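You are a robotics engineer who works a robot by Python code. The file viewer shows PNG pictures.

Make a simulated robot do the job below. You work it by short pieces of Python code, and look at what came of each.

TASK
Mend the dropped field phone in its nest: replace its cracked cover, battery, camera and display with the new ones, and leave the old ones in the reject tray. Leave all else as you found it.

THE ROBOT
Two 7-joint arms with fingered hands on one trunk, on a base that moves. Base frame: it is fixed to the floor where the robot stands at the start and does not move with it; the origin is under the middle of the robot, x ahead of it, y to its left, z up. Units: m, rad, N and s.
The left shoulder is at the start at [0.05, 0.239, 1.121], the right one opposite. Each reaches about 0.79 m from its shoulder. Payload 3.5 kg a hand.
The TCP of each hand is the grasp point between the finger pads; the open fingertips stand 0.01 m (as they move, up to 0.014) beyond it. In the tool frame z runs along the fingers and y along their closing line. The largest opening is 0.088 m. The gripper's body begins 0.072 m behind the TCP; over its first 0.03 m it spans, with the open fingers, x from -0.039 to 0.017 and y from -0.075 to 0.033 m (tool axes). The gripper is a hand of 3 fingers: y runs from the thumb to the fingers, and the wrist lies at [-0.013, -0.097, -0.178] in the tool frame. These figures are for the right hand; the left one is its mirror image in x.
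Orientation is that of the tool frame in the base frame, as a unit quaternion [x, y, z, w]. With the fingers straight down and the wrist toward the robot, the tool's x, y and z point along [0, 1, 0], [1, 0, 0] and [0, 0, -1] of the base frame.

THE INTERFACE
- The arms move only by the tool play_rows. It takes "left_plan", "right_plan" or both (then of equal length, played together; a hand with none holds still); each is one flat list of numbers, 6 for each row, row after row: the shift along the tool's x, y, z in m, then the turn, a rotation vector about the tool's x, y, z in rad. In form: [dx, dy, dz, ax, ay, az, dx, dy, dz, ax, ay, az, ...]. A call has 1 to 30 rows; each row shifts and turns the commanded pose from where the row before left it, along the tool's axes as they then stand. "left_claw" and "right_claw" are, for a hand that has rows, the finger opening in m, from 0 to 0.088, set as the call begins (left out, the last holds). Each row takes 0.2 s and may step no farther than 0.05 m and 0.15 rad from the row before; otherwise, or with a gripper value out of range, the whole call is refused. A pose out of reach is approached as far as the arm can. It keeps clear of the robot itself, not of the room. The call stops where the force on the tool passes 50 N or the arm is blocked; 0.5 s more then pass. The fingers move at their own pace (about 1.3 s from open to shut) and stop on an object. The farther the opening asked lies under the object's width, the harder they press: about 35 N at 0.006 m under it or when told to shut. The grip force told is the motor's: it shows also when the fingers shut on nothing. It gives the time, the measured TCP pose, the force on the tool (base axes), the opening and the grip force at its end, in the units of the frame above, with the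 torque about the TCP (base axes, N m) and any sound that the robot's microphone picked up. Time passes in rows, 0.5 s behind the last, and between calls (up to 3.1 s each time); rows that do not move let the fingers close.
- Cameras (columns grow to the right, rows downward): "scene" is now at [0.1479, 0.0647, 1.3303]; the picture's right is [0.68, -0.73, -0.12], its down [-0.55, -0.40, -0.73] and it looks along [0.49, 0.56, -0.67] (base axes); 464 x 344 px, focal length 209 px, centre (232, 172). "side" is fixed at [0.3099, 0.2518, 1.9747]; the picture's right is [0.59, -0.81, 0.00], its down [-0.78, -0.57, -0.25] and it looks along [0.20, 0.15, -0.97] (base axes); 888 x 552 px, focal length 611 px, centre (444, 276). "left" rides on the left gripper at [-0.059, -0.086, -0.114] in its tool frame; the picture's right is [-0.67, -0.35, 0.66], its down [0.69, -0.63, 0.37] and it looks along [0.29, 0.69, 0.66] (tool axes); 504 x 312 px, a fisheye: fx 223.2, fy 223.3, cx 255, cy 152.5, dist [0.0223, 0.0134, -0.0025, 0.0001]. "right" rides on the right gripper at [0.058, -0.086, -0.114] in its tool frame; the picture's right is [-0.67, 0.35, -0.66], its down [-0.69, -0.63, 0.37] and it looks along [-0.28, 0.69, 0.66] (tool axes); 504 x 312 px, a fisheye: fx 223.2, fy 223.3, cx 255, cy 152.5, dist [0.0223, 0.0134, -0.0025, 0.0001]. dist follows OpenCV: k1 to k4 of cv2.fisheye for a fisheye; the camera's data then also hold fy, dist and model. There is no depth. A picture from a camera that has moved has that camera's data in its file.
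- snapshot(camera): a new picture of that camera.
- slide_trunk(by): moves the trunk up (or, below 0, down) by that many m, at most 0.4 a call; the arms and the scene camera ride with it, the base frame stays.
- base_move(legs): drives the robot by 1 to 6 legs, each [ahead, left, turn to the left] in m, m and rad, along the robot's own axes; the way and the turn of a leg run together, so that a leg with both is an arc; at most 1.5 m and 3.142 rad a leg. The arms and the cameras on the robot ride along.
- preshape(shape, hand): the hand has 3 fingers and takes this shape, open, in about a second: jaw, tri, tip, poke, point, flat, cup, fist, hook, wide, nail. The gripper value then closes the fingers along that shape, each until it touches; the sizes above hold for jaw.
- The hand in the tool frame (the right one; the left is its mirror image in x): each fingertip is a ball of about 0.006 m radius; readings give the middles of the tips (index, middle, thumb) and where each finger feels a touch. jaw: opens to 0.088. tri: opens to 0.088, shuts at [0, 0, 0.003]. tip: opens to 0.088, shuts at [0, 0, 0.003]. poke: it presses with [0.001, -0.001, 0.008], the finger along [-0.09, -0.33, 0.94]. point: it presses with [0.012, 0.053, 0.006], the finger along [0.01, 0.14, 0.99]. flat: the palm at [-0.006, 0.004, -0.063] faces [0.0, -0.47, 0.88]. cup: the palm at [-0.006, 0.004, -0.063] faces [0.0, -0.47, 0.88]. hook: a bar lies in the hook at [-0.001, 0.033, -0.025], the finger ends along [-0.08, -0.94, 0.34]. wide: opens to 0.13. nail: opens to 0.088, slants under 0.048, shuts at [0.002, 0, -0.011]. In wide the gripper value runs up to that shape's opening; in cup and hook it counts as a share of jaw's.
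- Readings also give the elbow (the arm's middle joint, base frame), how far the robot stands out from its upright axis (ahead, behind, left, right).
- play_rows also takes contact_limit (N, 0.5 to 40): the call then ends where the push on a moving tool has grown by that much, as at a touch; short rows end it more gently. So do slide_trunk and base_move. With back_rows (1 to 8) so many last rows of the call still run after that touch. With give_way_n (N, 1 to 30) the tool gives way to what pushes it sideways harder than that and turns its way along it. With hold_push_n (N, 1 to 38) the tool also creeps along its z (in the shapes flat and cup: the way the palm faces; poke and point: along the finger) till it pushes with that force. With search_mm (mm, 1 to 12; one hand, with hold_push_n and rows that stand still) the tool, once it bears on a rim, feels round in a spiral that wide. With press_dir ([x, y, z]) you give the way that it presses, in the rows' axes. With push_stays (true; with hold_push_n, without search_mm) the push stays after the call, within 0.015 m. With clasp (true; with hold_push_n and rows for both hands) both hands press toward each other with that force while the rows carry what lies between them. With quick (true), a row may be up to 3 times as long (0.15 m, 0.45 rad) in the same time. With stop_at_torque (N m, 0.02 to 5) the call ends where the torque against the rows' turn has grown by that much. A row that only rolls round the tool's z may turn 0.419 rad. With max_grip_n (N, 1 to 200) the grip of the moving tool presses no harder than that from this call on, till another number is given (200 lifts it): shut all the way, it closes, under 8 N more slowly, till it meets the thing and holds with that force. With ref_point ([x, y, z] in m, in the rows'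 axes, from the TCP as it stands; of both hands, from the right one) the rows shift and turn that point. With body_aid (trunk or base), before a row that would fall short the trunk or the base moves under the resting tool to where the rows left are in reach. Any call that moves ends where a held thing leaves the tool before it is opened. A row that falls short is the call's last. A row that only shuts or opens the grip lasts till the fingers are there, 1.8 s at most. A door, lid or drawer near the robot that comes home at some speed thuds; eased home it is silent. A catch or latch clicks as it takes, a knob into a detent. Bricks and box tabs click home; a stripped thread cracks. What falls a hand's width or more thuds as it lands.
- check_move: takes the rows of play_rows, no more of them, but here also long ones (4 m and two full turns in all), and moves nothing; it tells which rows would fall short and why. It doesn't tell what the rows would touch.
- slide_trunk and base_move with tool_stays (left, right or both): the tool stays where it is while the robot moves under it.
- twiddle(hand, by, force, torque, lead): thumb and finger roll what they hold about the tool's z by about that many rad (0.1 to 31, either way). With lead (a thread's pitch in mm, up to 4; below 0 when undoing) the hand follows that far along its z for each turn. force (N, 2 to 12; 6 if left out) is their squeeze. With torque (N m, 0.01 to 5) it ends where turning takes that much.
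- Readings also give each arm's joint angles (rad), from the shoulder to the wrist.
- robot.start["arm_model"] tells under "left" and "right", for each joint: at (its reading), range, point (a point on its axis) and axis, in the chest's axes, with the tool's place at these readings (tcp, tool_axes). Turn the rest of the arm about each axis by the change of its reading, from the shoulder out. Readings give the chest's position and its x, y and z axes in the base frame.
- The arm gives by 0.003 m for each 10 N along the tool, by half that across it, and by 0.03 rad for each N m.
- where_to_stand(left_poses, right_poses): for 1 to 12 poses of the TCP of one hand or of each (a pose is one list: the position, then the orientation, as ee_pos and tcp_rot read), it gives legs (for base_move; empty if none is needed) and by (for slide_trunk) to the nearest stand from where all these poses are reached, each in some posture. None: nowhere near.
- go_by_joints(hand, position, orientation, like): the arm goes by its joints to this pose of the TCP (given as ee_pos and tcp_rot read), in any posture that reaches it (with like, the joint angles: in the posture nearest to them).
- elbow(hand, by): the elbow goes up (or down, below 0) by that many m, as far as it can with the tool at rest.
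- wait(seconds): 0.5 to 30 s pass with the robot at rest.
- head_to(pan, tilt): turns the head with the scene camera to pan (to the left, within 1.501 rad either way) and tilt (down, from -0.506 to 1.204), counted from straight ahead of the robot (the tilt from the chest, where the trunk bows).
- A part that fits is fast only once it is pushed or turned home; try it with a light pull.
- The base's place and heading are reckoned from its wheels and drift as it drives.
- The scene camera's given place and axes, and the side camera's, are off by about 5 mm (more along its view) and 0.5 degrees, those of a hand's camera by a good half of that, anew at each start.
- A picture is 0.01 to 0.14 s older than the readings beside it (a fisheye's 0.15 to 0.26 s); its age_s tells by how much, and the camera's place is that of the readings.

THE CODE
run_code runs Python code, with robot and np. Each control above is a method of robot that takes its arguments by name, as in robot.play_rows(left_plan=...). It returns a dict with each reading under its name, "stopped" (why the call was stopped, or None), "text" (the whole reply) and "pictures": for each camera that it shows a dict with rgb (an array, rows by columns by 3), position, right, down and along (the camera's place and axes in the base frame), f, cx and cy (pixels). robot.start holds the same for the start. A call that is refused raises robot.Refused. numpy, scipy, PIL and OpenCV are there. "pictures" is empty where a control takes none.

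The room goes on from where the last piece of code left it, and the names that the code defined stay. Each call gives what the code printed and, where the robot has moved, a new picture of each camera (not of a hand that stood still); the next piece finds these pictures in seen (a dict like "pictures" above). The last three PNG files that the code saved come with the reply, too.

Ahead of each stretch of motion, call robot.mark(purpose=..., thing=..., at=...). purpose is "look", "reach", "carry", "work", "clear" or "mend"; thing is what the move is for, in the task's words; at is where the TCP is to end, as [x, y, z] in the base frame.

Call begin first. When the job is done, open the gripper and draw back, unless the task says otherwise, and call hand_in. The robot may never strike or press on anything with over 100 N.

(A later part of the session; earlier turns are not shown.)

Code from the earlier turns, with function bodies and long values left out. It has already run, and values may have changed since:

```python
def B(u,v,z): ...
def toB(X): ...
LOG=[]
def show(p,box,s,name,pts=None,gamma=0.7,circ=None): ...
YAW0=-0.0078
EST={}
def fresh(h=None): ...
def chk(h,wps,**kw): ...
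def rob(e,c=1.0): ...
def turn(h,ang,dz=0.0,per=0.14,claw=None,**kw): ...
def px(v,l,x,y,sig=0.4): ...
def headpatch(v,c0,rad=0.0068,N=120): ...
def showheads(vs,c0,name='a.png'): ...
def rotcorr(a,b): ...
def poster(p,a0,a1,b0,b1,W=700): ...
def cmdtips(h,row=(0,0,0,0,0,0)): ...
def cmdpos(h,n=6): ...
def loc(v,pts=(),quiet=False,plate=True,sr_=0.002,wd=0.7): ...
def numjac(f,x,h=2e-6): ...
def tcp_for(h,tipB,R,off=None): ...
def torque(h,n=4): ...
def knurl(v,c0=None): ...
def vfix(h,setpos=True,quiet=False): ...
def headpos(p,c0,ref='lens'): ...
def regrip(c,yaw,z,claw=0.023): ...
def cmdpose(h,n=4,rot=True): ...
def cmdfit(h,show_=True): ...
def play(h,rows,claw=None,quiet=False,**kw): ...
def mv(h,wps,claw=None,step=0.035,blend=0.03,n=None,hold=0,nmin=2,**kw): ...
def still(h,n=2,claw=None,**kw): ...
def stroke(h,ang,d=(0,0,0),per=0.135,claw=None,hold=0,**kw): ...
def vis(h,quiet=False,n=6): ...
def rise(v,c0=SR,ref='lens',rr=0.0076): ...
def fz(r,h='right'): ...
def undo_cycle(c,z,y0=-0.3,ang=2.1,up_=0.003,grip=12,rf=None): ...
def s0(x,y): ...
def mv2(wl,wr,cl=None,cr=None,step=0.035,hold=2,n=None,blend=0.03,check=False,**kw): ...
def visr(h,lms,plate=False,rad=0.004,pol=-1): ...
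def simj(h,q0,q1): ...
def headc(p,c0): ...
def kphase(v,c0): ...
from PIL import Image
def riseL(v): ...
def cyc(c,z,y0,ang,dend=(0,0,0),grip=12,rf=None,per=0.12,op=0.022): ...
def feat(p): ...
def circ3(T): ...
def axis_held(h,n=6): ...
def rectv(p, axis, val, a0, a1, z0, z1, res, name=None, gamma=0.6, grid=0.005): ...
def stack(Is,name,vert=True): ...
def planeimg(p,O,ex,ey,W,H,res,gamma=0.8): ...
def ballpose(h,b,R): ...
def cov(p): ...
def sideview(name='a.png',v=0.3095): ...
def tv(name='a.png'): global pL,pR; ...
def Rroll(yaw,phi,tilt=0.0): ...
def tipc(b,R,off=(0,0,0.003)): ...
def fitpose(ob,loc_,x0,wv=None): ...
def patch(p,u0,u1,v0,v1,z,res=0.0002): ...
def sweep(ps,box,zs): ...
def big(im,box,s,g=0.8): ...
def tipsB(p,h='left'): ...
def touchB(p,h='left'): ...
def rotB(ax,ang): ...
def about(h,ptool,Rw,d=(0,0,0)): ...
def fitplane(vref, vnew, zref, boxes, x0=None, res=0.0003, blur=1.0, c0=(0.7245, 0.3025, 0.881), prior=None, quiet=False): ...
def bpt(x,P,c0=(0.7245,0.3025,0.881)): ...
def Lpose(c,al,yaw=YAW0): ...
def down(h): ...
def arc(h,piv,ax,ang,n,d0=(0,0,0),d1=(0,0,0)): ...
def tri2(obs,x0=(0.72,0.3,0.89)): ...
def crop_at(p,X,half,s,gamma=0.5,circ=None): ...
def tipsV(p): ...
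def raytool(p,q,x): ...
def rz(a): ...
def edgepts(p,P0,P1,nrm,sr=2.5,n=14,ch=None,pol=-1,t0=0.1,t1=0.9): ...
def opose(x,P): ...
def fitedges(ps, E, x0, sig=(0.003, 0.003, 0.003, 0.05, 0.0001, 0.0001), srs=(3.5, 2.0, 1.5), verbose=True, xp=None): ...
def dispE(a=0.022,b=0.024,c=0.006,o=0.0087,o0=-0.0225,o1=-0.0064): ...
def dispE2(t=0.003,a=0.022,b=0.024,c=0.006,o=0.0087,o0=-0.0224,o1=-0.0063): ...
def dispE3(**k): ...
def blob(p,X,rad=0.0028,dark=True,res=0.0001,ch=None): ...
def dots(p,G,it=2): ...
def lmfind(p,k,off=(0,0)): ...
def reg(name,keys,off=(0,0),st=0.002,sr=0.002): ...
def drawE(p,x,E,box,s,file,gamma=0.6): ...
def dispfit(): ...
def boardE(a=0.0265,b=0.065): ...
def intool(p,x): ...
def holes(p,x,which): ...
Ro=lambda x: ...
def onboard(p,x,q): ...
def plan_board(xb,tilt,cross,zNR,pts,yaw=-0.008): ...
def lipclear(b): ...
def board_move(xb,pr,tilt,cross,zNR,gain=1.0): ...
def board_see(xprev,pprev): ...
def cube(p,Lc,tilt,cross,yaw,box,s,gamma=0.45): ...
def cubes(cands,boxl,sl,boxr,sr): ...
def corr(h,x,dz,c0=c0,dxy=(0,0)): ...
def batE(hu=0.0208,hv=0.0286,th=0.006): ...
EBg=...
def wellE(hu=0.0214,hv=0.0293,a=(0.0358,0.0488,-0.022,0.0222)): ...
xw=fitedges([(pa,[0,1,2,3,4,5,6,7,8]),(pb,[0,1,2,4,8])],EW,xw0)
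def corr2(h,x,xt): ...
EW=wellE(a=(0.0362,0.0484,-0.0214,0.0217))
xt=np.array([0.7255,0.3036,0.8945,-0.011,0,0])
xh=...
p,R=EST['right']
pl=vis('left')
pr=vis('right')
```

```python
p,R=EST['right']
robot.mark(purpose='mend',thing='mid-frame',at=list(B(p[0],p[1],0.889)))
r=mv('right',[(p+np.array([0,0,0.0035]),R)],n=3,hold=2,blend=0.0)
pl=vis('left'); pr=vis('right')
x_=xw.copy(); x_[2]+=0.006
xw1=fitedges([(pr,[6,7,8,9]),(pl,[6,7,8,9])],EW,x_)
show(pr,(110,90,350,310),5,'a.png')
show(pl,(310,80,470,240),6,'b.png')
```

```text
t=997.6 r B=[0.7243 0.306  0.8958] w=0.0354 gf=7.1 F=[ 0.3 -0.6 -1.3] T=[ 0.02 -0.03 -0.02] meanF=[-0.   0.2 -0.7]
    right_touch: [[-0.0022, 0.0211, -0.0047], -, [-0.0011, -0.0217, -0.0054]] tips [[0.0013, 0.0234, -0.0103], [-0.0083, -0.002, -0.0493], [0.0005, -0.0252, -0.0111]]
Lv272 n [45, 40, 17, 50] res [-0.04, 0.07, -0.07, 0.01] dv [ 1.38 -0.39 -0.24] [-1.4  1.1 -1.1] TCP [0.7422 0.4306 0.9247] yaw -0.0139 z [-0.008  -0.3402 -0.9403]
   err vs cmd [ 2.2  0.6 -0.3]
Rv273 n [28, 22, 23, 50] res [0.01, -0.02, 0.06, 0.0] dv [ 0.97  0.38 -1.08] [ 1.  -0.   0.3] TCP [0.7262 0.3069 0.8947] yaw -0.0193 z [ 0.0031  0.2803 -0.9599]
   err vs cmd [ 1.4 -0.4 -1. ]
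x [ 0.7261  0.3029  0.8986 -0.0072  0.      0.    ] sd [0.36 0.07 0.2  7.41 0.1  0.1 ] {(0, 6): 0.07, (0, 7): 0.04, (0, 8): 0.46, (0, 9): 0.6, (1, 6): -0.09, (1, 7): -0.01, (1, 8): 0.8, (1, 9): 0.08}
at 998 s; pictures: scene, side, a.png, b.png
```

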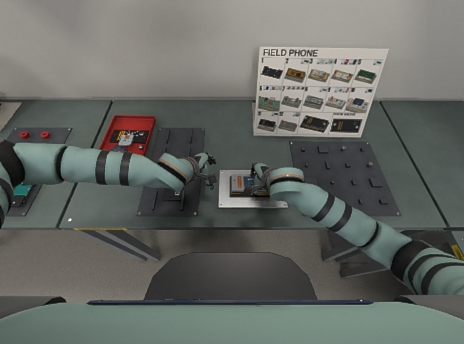

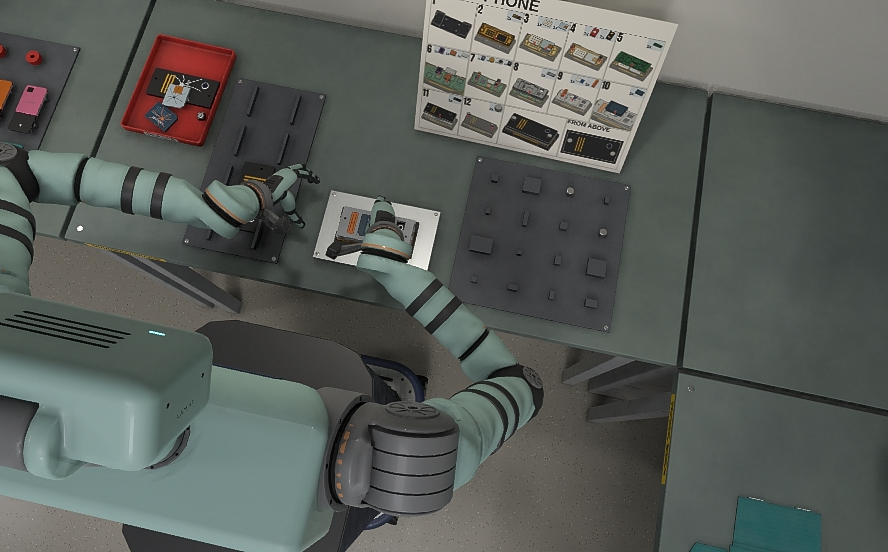

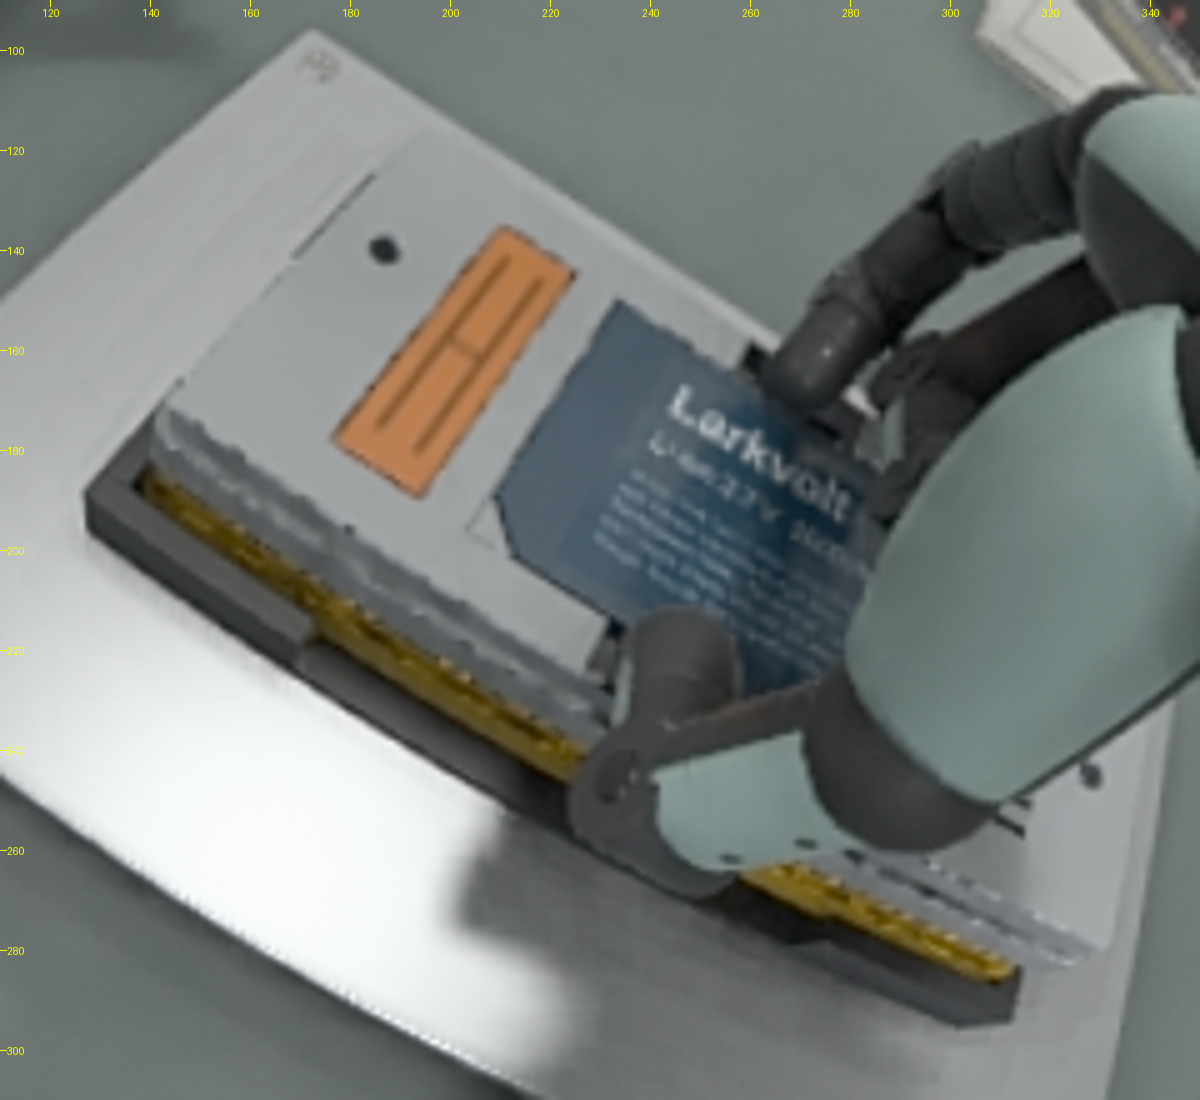

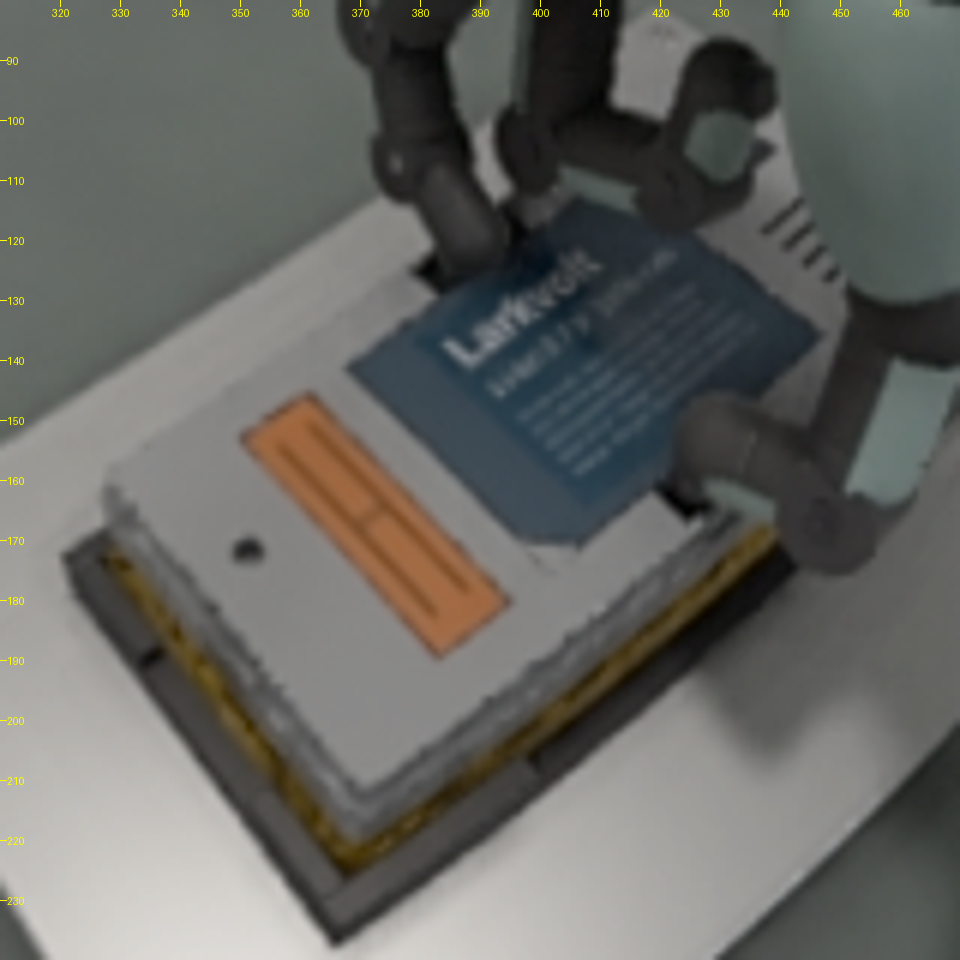

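```python
p,R=EST['right']
r=mv('right',[(p+np.array([0,0.0003,0.003]),R),(p+np.array([-0.0003,0.0005,-0.001]),R)],n=5,hold=2,blend=0.0)
pl=vis('left'); pr=vis('right')
x_=xw.copy(); x_[2]+=0.004
xw1=fitedges([(pr,[6,7,8,9]),(pl,[6,7,8,9])],EW,x_)
show(pr,(110,90,350,310),5,'a.png')
show(pl,(310,80,470,240),6,'b.png')
```

```text
t=999.0 r B=[0.7247 0.3072 0.8951] w=0.0354 gf=7.0 F=[-0.7  0.2 -1.5] T=[-0.01 -0.02 -0.02] meanF=[-0.2 -0.1 -1.1]
    right_touch: [[-0.0032, 0.0207, -0.0045], -, [-0.0023, -0.0226, -0.005]] tips [[0.0013, 0.0234, -0.0103], [-0.0083, -0.002, -0.0493], [0.0005, -0.0252, -0.0111]]
Lv274 n [45, 37, 19, 50] res [-0.05, 0.06, -0.08, -0.0] dv [ 1.24 -0.35 -0.21] [-1.2  1.  -1. ] TCP [0.7421 0.4306 0.9248] yaw -0.0138 z [-0.0079 -0.3401 -0.9404]
   err vs cmd [ 2.1  0.6 -0.2]
Rv275 n [29, 21, 23, 50] res [0.03, -0.05, 0.02, -0.01] dv [ 0.03 -0.21  0.67] [ 0.6 -0.1 -0.5] TCP [0.7249 0.3074 0.8948] yaw -0.0192 z [ 0.0028  0.28   -0.9601]
   err vs cmd [ 0.4 -0.4  0.1]
x [ 0.7244  0.3034  0.899  -0.012   0.      0.    ] sd [0.34 0.07 0.2  7.23 0.1  0.1 ] {(0, 6): 0.1, (0, 7): 0.08, (0, 8): 0.67, (0, 9): 0.44, (1, 6): -0.02, (1, 7): 0.13, (1, 8): 0.83, (1, 9): 0.03}
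at 999 s; pictures: scene, side, a.png, b.png
```

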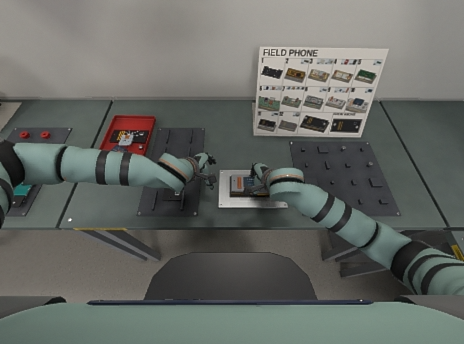

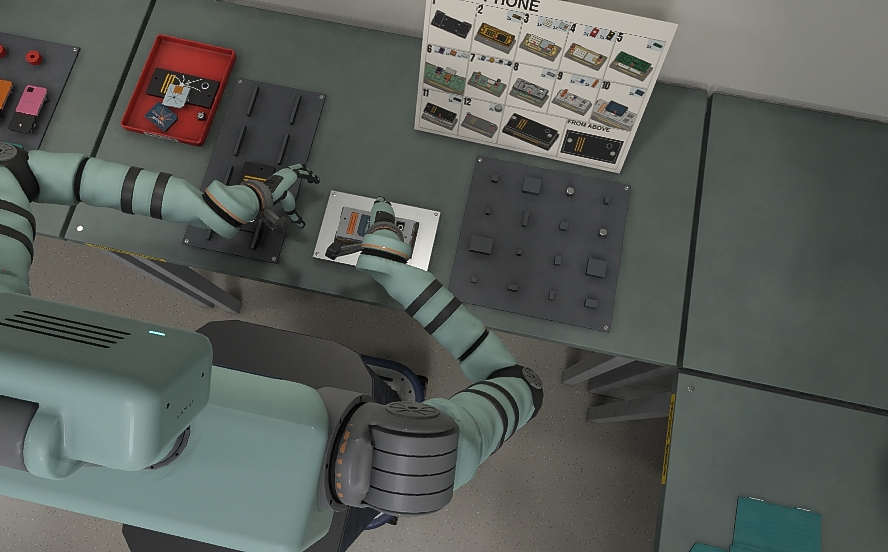

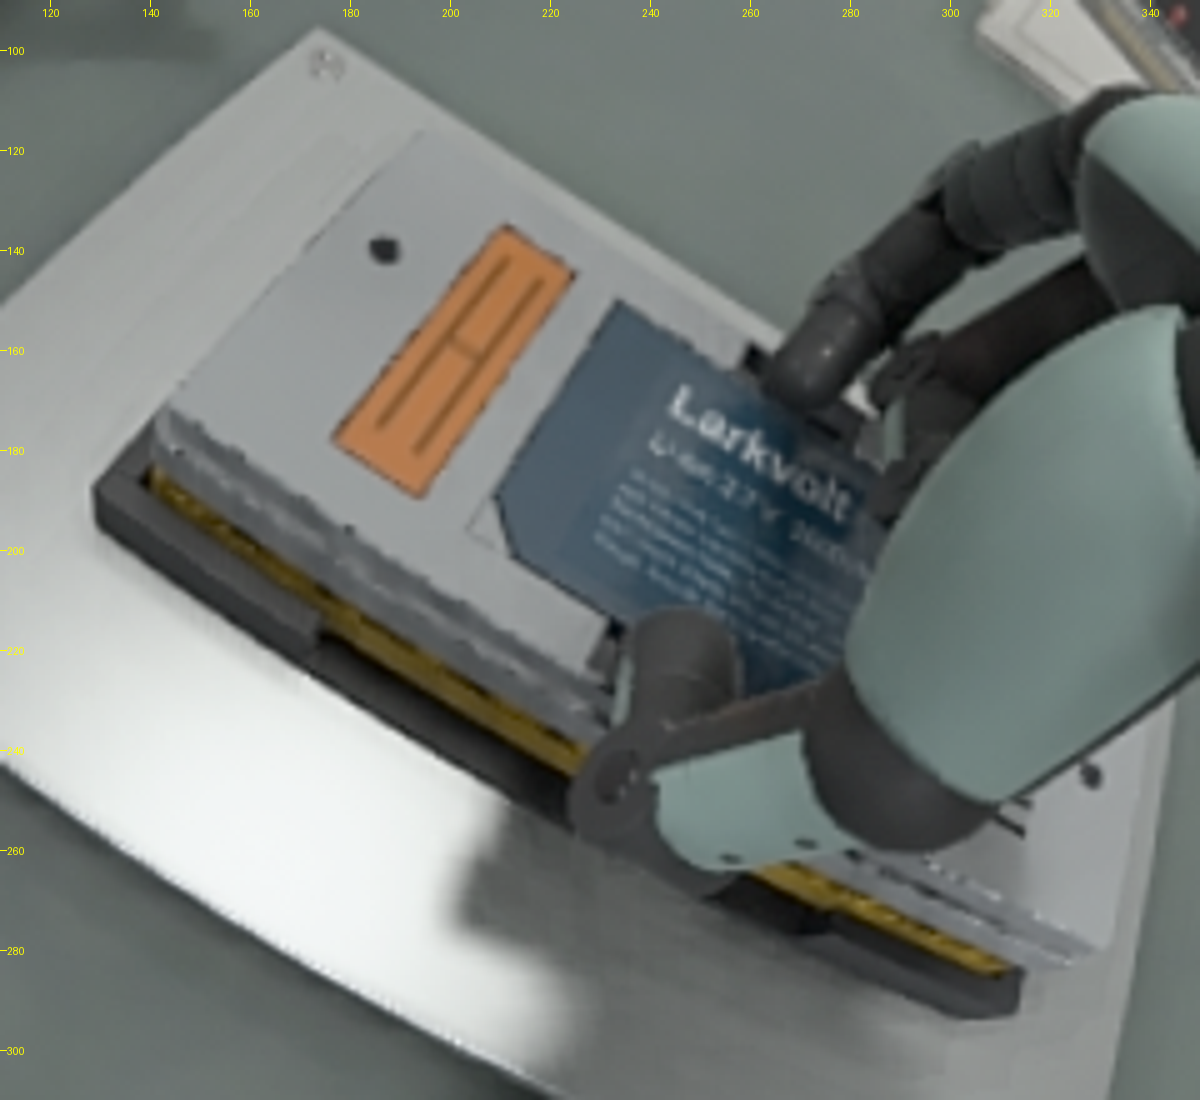

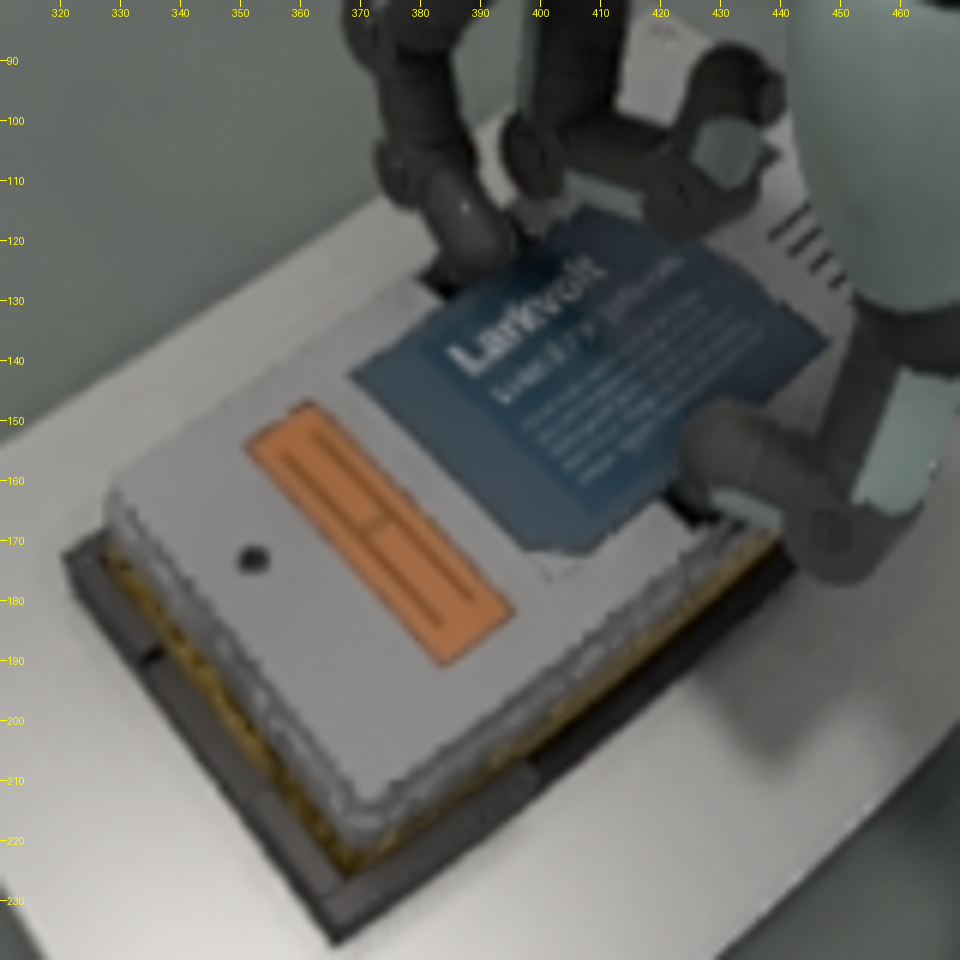

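```python
p,R=EST['right']
r=mv('right',[(p+np.array([0.0006,0.0,-0.0015]),R),(p+np.array([0.0006,0.0,-0.004]),R)],n=3,blend=0.0)
r=still('right',9,hold_push_n=7,press_dir=down('right'))
pl=vis('left'); pr=vis('right')
xw1=fitedges([(pr,[6,7,8,9]),(pl,[6,7,8,9])],EW,xw)
show(pr,(110,90,350,310),5,'a.png')
show(pl,(310,80,470,240),6,'b.png')
```

```text
t=999.9 r B=[0.726  0.3081 0.8921] w=0.0354 gf=6.8 F=[ 0.3  0.3 -0.9] T=[-0.06  0.02  0.03]
    right_touch: [[-0.0023, 0.0204, -0.0052], -, [-0.0019, -0.0222, -0.0043]] tips [[0.0013, 0.0234, -0.0103], [-0.0083, -0.002, -0.0493], [0.0005, -0.0252, -0.0111]]
t=1002.0 r B=[0.7255 0.3074 0.8886] w=0.0358 gf=6.9 F=[-0.3 -0.5  8.4] T=[-0.01  0.04  0.01] meanF=[-0.8 -0.8  5. ]
    right_touch: [[-0.0018, 0.0209, -0.0048], -, [-0.0023, -0.0231, -0.0042]] tips [[0.0013, 0.0234, -0.0103], [-0.0083, -0.002, -0.0493], [0.0005, -0.0252, -0.0111]]
  > heard: snap
 cmd right [0.7252 0.3079 0.8849] yaw -0.0144 z [ 0.0013  0.2802 -0.9599] rms 0.28
Lv276 n [45, 38, 26, 50] res [-0.04, 0.09, -0.08, 0.05] dv [ 1.52 -0.36 -0.37] [-1.5  1.2 -1.3] TCP [0.7419 0.4305 0.9248] yaw -0.0142 z [-0.0077 -0.3403 -0.9403]
   err vs cmd [ 1.9  0.5 -0.2]
Rv277 n [28, 21, 23, 50] res [-0.01, -0.0, 0.02, -0.02] dv [ 0.24 -0.   -1.09] [0.3 0.5 0.1] TCP [0.726  0.3077 0.8878] yaw -0.0185 z [ 0.0052  0.2811 -0.9597]
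   err vs cmd [ 0.8 -0.1  2.9]
x [ 0.7256  0.3038  0.8928 -0.0146  0.      0.    ] sd [0.37 0.08 0.21 7.64 0.1  0.1 ] {(0, 6): 0.22, (0, 7): 0.02, (0, 8): 0.52, (0, 9): 0.25, (1, 6): 0.0, (1, 7): 0.12, (1, 8): 0.82, (1, 9): 0.13}
at 1002 s; pictures: scene, right, side, a.png, b.png
```

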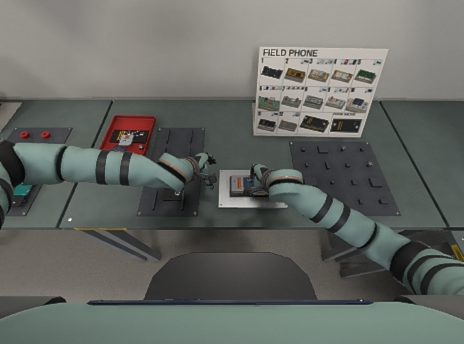

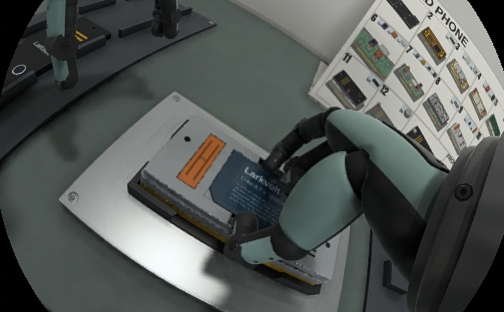

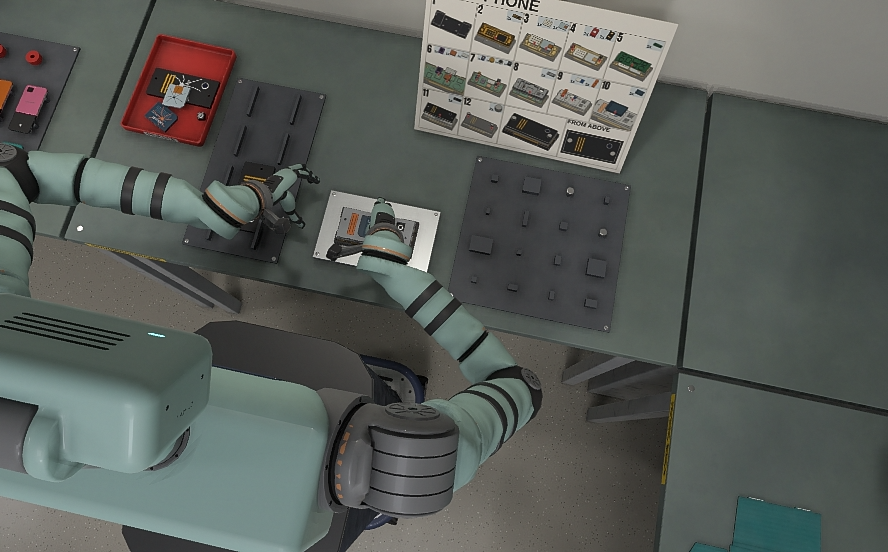

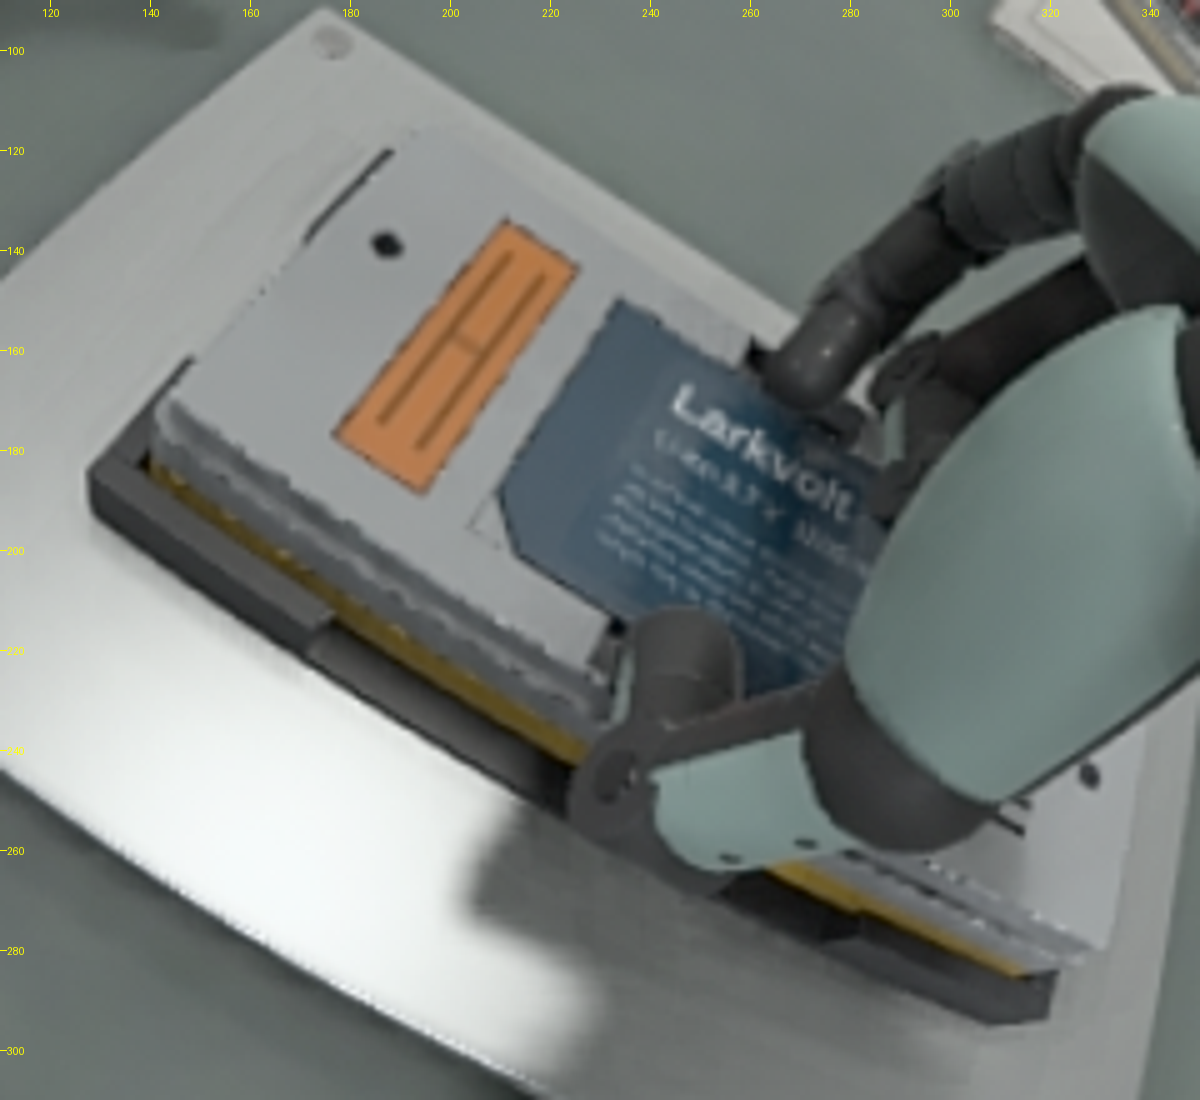

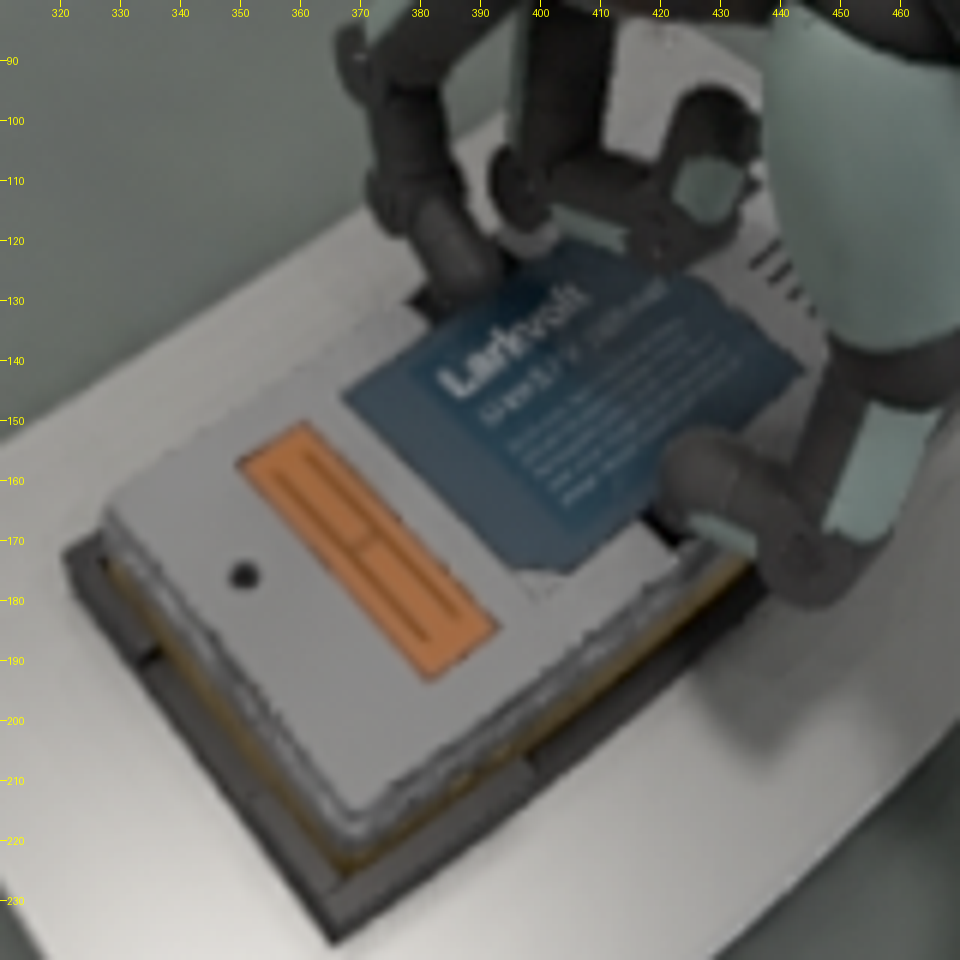

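```python
p,R=EST['right']
robot.mark(purpose='work',thing='new battery',at=list(B(p[0],p[1],0.892)))
r=mv('right',[(np.array([p[0]-0.0002,p[1]-0.0002,0.8922]),R)],n=5,hold=4,blend=0.0)
pl=vis('left'); pr=vis('right')
xw1=fitedges([(pr,[6,7,8,9]),(pl,[6,7,8,9])],EW,xw+np.array([0,0,0.002,0,0,0]))
show(pr,(110,90,350,310),5,'a.png')
show(pl,(310,80,470,240),6,'b.png')
```

```text
t=1003.9 r B=[0.7256 0.3077 0.8918] w=0.0352 gf=6.9 F=[-0.4  0.3 -1.1] T=[ 0.04 -0.01  0.02] meanF=[-0.   0.1 -1.8]
    right_touch: [[-0.0031, 0.0213, -0.0056], -, [-0.0013, -0.0218, -0.0055]] tips [[0.0013, 0.0234, -0.0103], [-0.0083, -0.002, -0.0493], [0.0005, -0.0252, -0.0111]]
Lv278 n [44, 39, 24, 50] res [-0.05, 0.07, -0.07, -0.01] dv [ 1.52 -0.37 -0.31] [-1.3  1.1 -1.2] TCP [0.7423 0.4305 0.9247] yaw -0.0140 z [-0.008  -0.34   -0.9404]
   err vs cmd [ 2.3  0.5 -0.3]
Rv279 n [28, 21, 23, 50] res [-0.02, -0.03, 0.04, -0.0] dv [ 0.64  0.98 -0.54] [ 1.2  0.2 -0.7] TCP [0.7261 0.3085 0.8913] yaw -0.0194 z [ 0.004   0.2793 -0.9602]
   err vs cmd [ 1.2  0.8 -0.9]
x [ 0.7258  0.3044  0.8963 -0.0101  0.      0.    ] sd [0.37 0.08 0.22 7.61 0.1  0.1 ] {(0, 6): 0.13, (0, 7): 0.12, (0, 8): 0.76, (0, 9): 0.3, (1, 6): -0.01, (1, 7): 0.14, (1, 8): 0.78, (1, 9): 0.09}
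at 1004 s; pictures: scene, right, side, a.png, b.png
```

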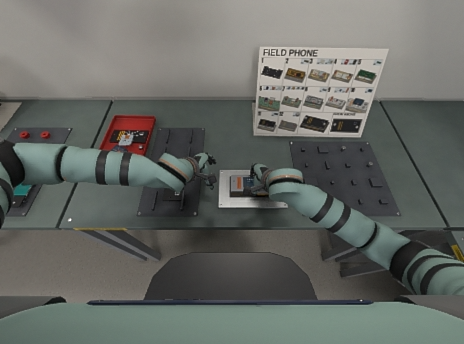

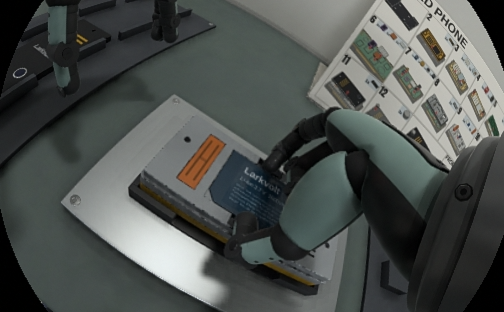

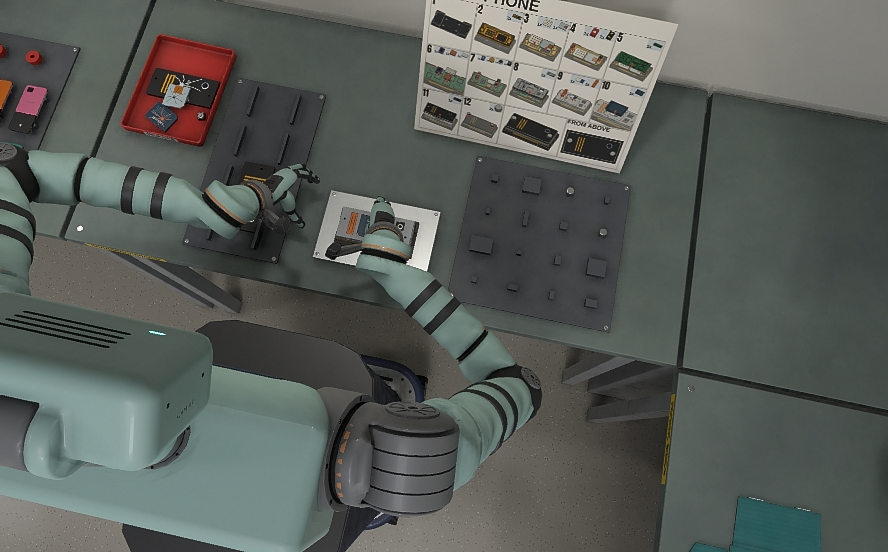

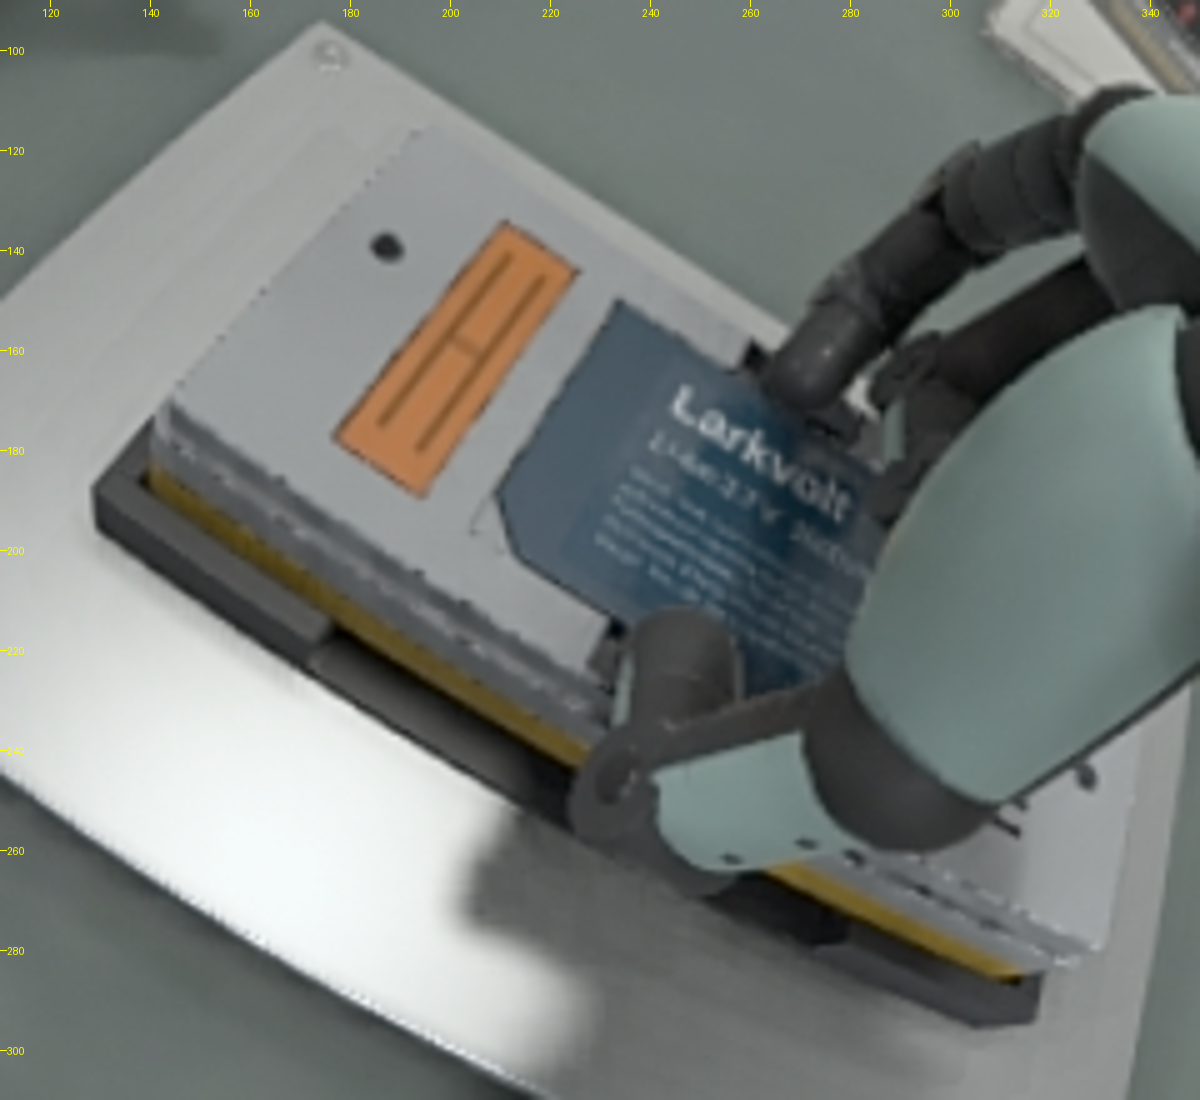

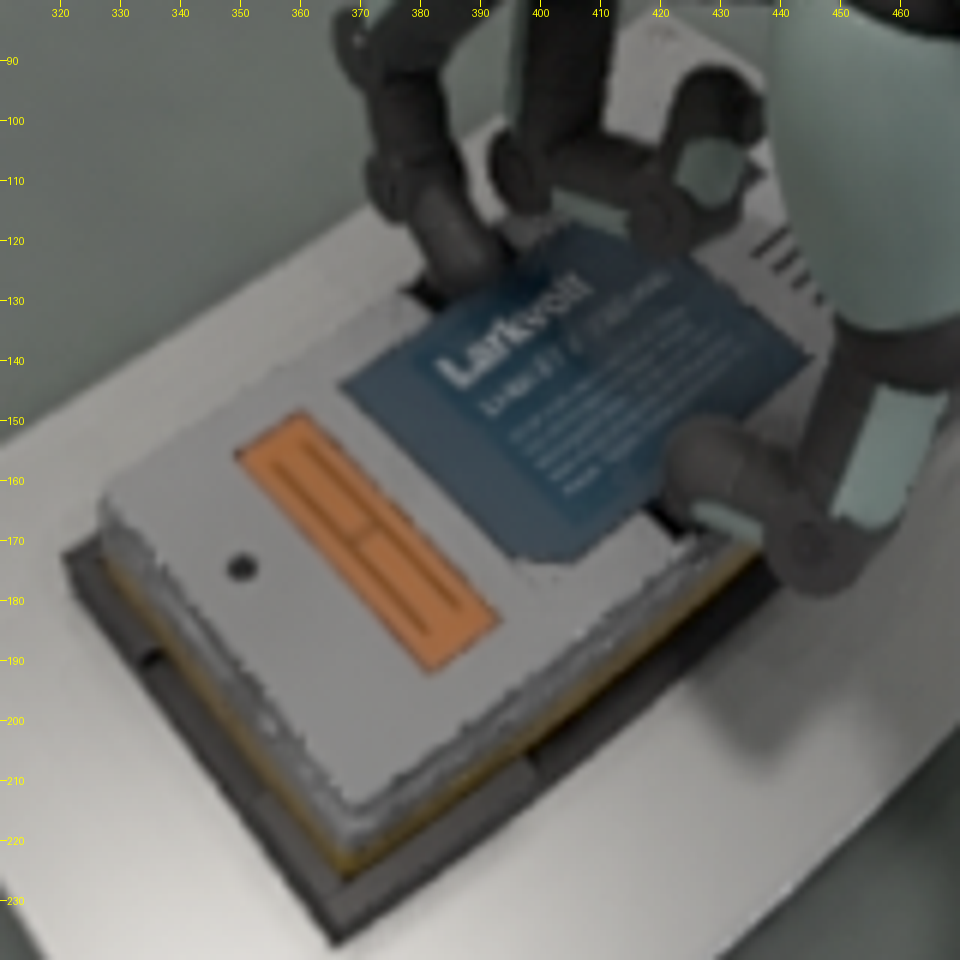

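```python
p,R=EST['right']
robot.mark(purpose='clear',thing='new battery',at=list(B(0.735,0.18,0.925)))
r=mv('right',[(np.array([p[0],p[1]-0.0002,0.8895]),R)],n=3,hold=1,blend=0.0)
r=still('right',2,claw=0.0395)
cmdfit('right')
p,R=EST['right']
r=mv('right',[(p+np.array([0,0,0.02]),R),(np.array([0.742,0.16,0.915]),Rroll(YAW0,0.35))],step=0.022,blend=0.015,hold=2)
pl=vis('left'); pr=vis('right')
Image.fromarray((255*(pl['rgb']/255.)**0.7).astype(np.uint8)).resize((1512,936),Image.BICUBIC).save('a.png')
show(pr,(0,50,240,260),5,'b.png')
```

```text
t=1004.8 r B=[0.7248 0.3083 0.89  ] w=0.0352 gf=7.2 F=[ 0.3 -1.  -1.2] T=[ 0.    0.03 -0.02]
    right_touch: [[-0.0031, 0.0213, -0.0052], -, [-0.002, -0.0217, -0.0053]] tips [[0.0013, 0.0234, -0.0103], [-0.0083, -0.002, -0.0493], [0.0005, -0.0252, -0.0111]]
t=1006.1 r B=[0.7245 0.3085 0.8905] w=0.0397 gf=0.0 F=[ 0.5 -0.9 -0.1] T=[-0.02  0.04  0.  ] meanF=[-0.   0.  -0.6]
 cmd right [0.7251 0.3076 0.8897] yaw -0.0141 z [ 0.0011  0.2801 -0.96  ] rms 0.25
t=1009.2 r B=[0.7425 0.1608 0.9164] w=0.0397 gf=0.1 F=[ 0.3  0.1 -0.3] T=[-0.01 -0.01 -0.02] meanF=[-0.1  0.   0. ]
Lv280 n [45, 50, 46, 50] res [-0.09, 0.07, -0.04, 0.04] dv [ 0.94  0.05 -0.32] [-1.3  1.8 -0.5] TCP [0.7424 0.4299 0.9248] yaw -0.0151 z [-0.0097 -0.3395 -0.9406]
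   err vs cmd [ 2.4 -0.1 -0.2]
Rv281 n [35, 50, 50, 37] res [-0.02, -0.04, 0.0, -0.06] dv [ 0.56 -0.72 -0.37] [-1.1 -1.3  1.7] TCP [0.7432 0.1599 0.9162] yaw -0.0078 z [ 0.0019  0.3401 -0.9405]
   err vs cmd [ 1.2 -0.1  1.2]
at 1009 s; pictures: scene, right, side, a.png, b.png
```

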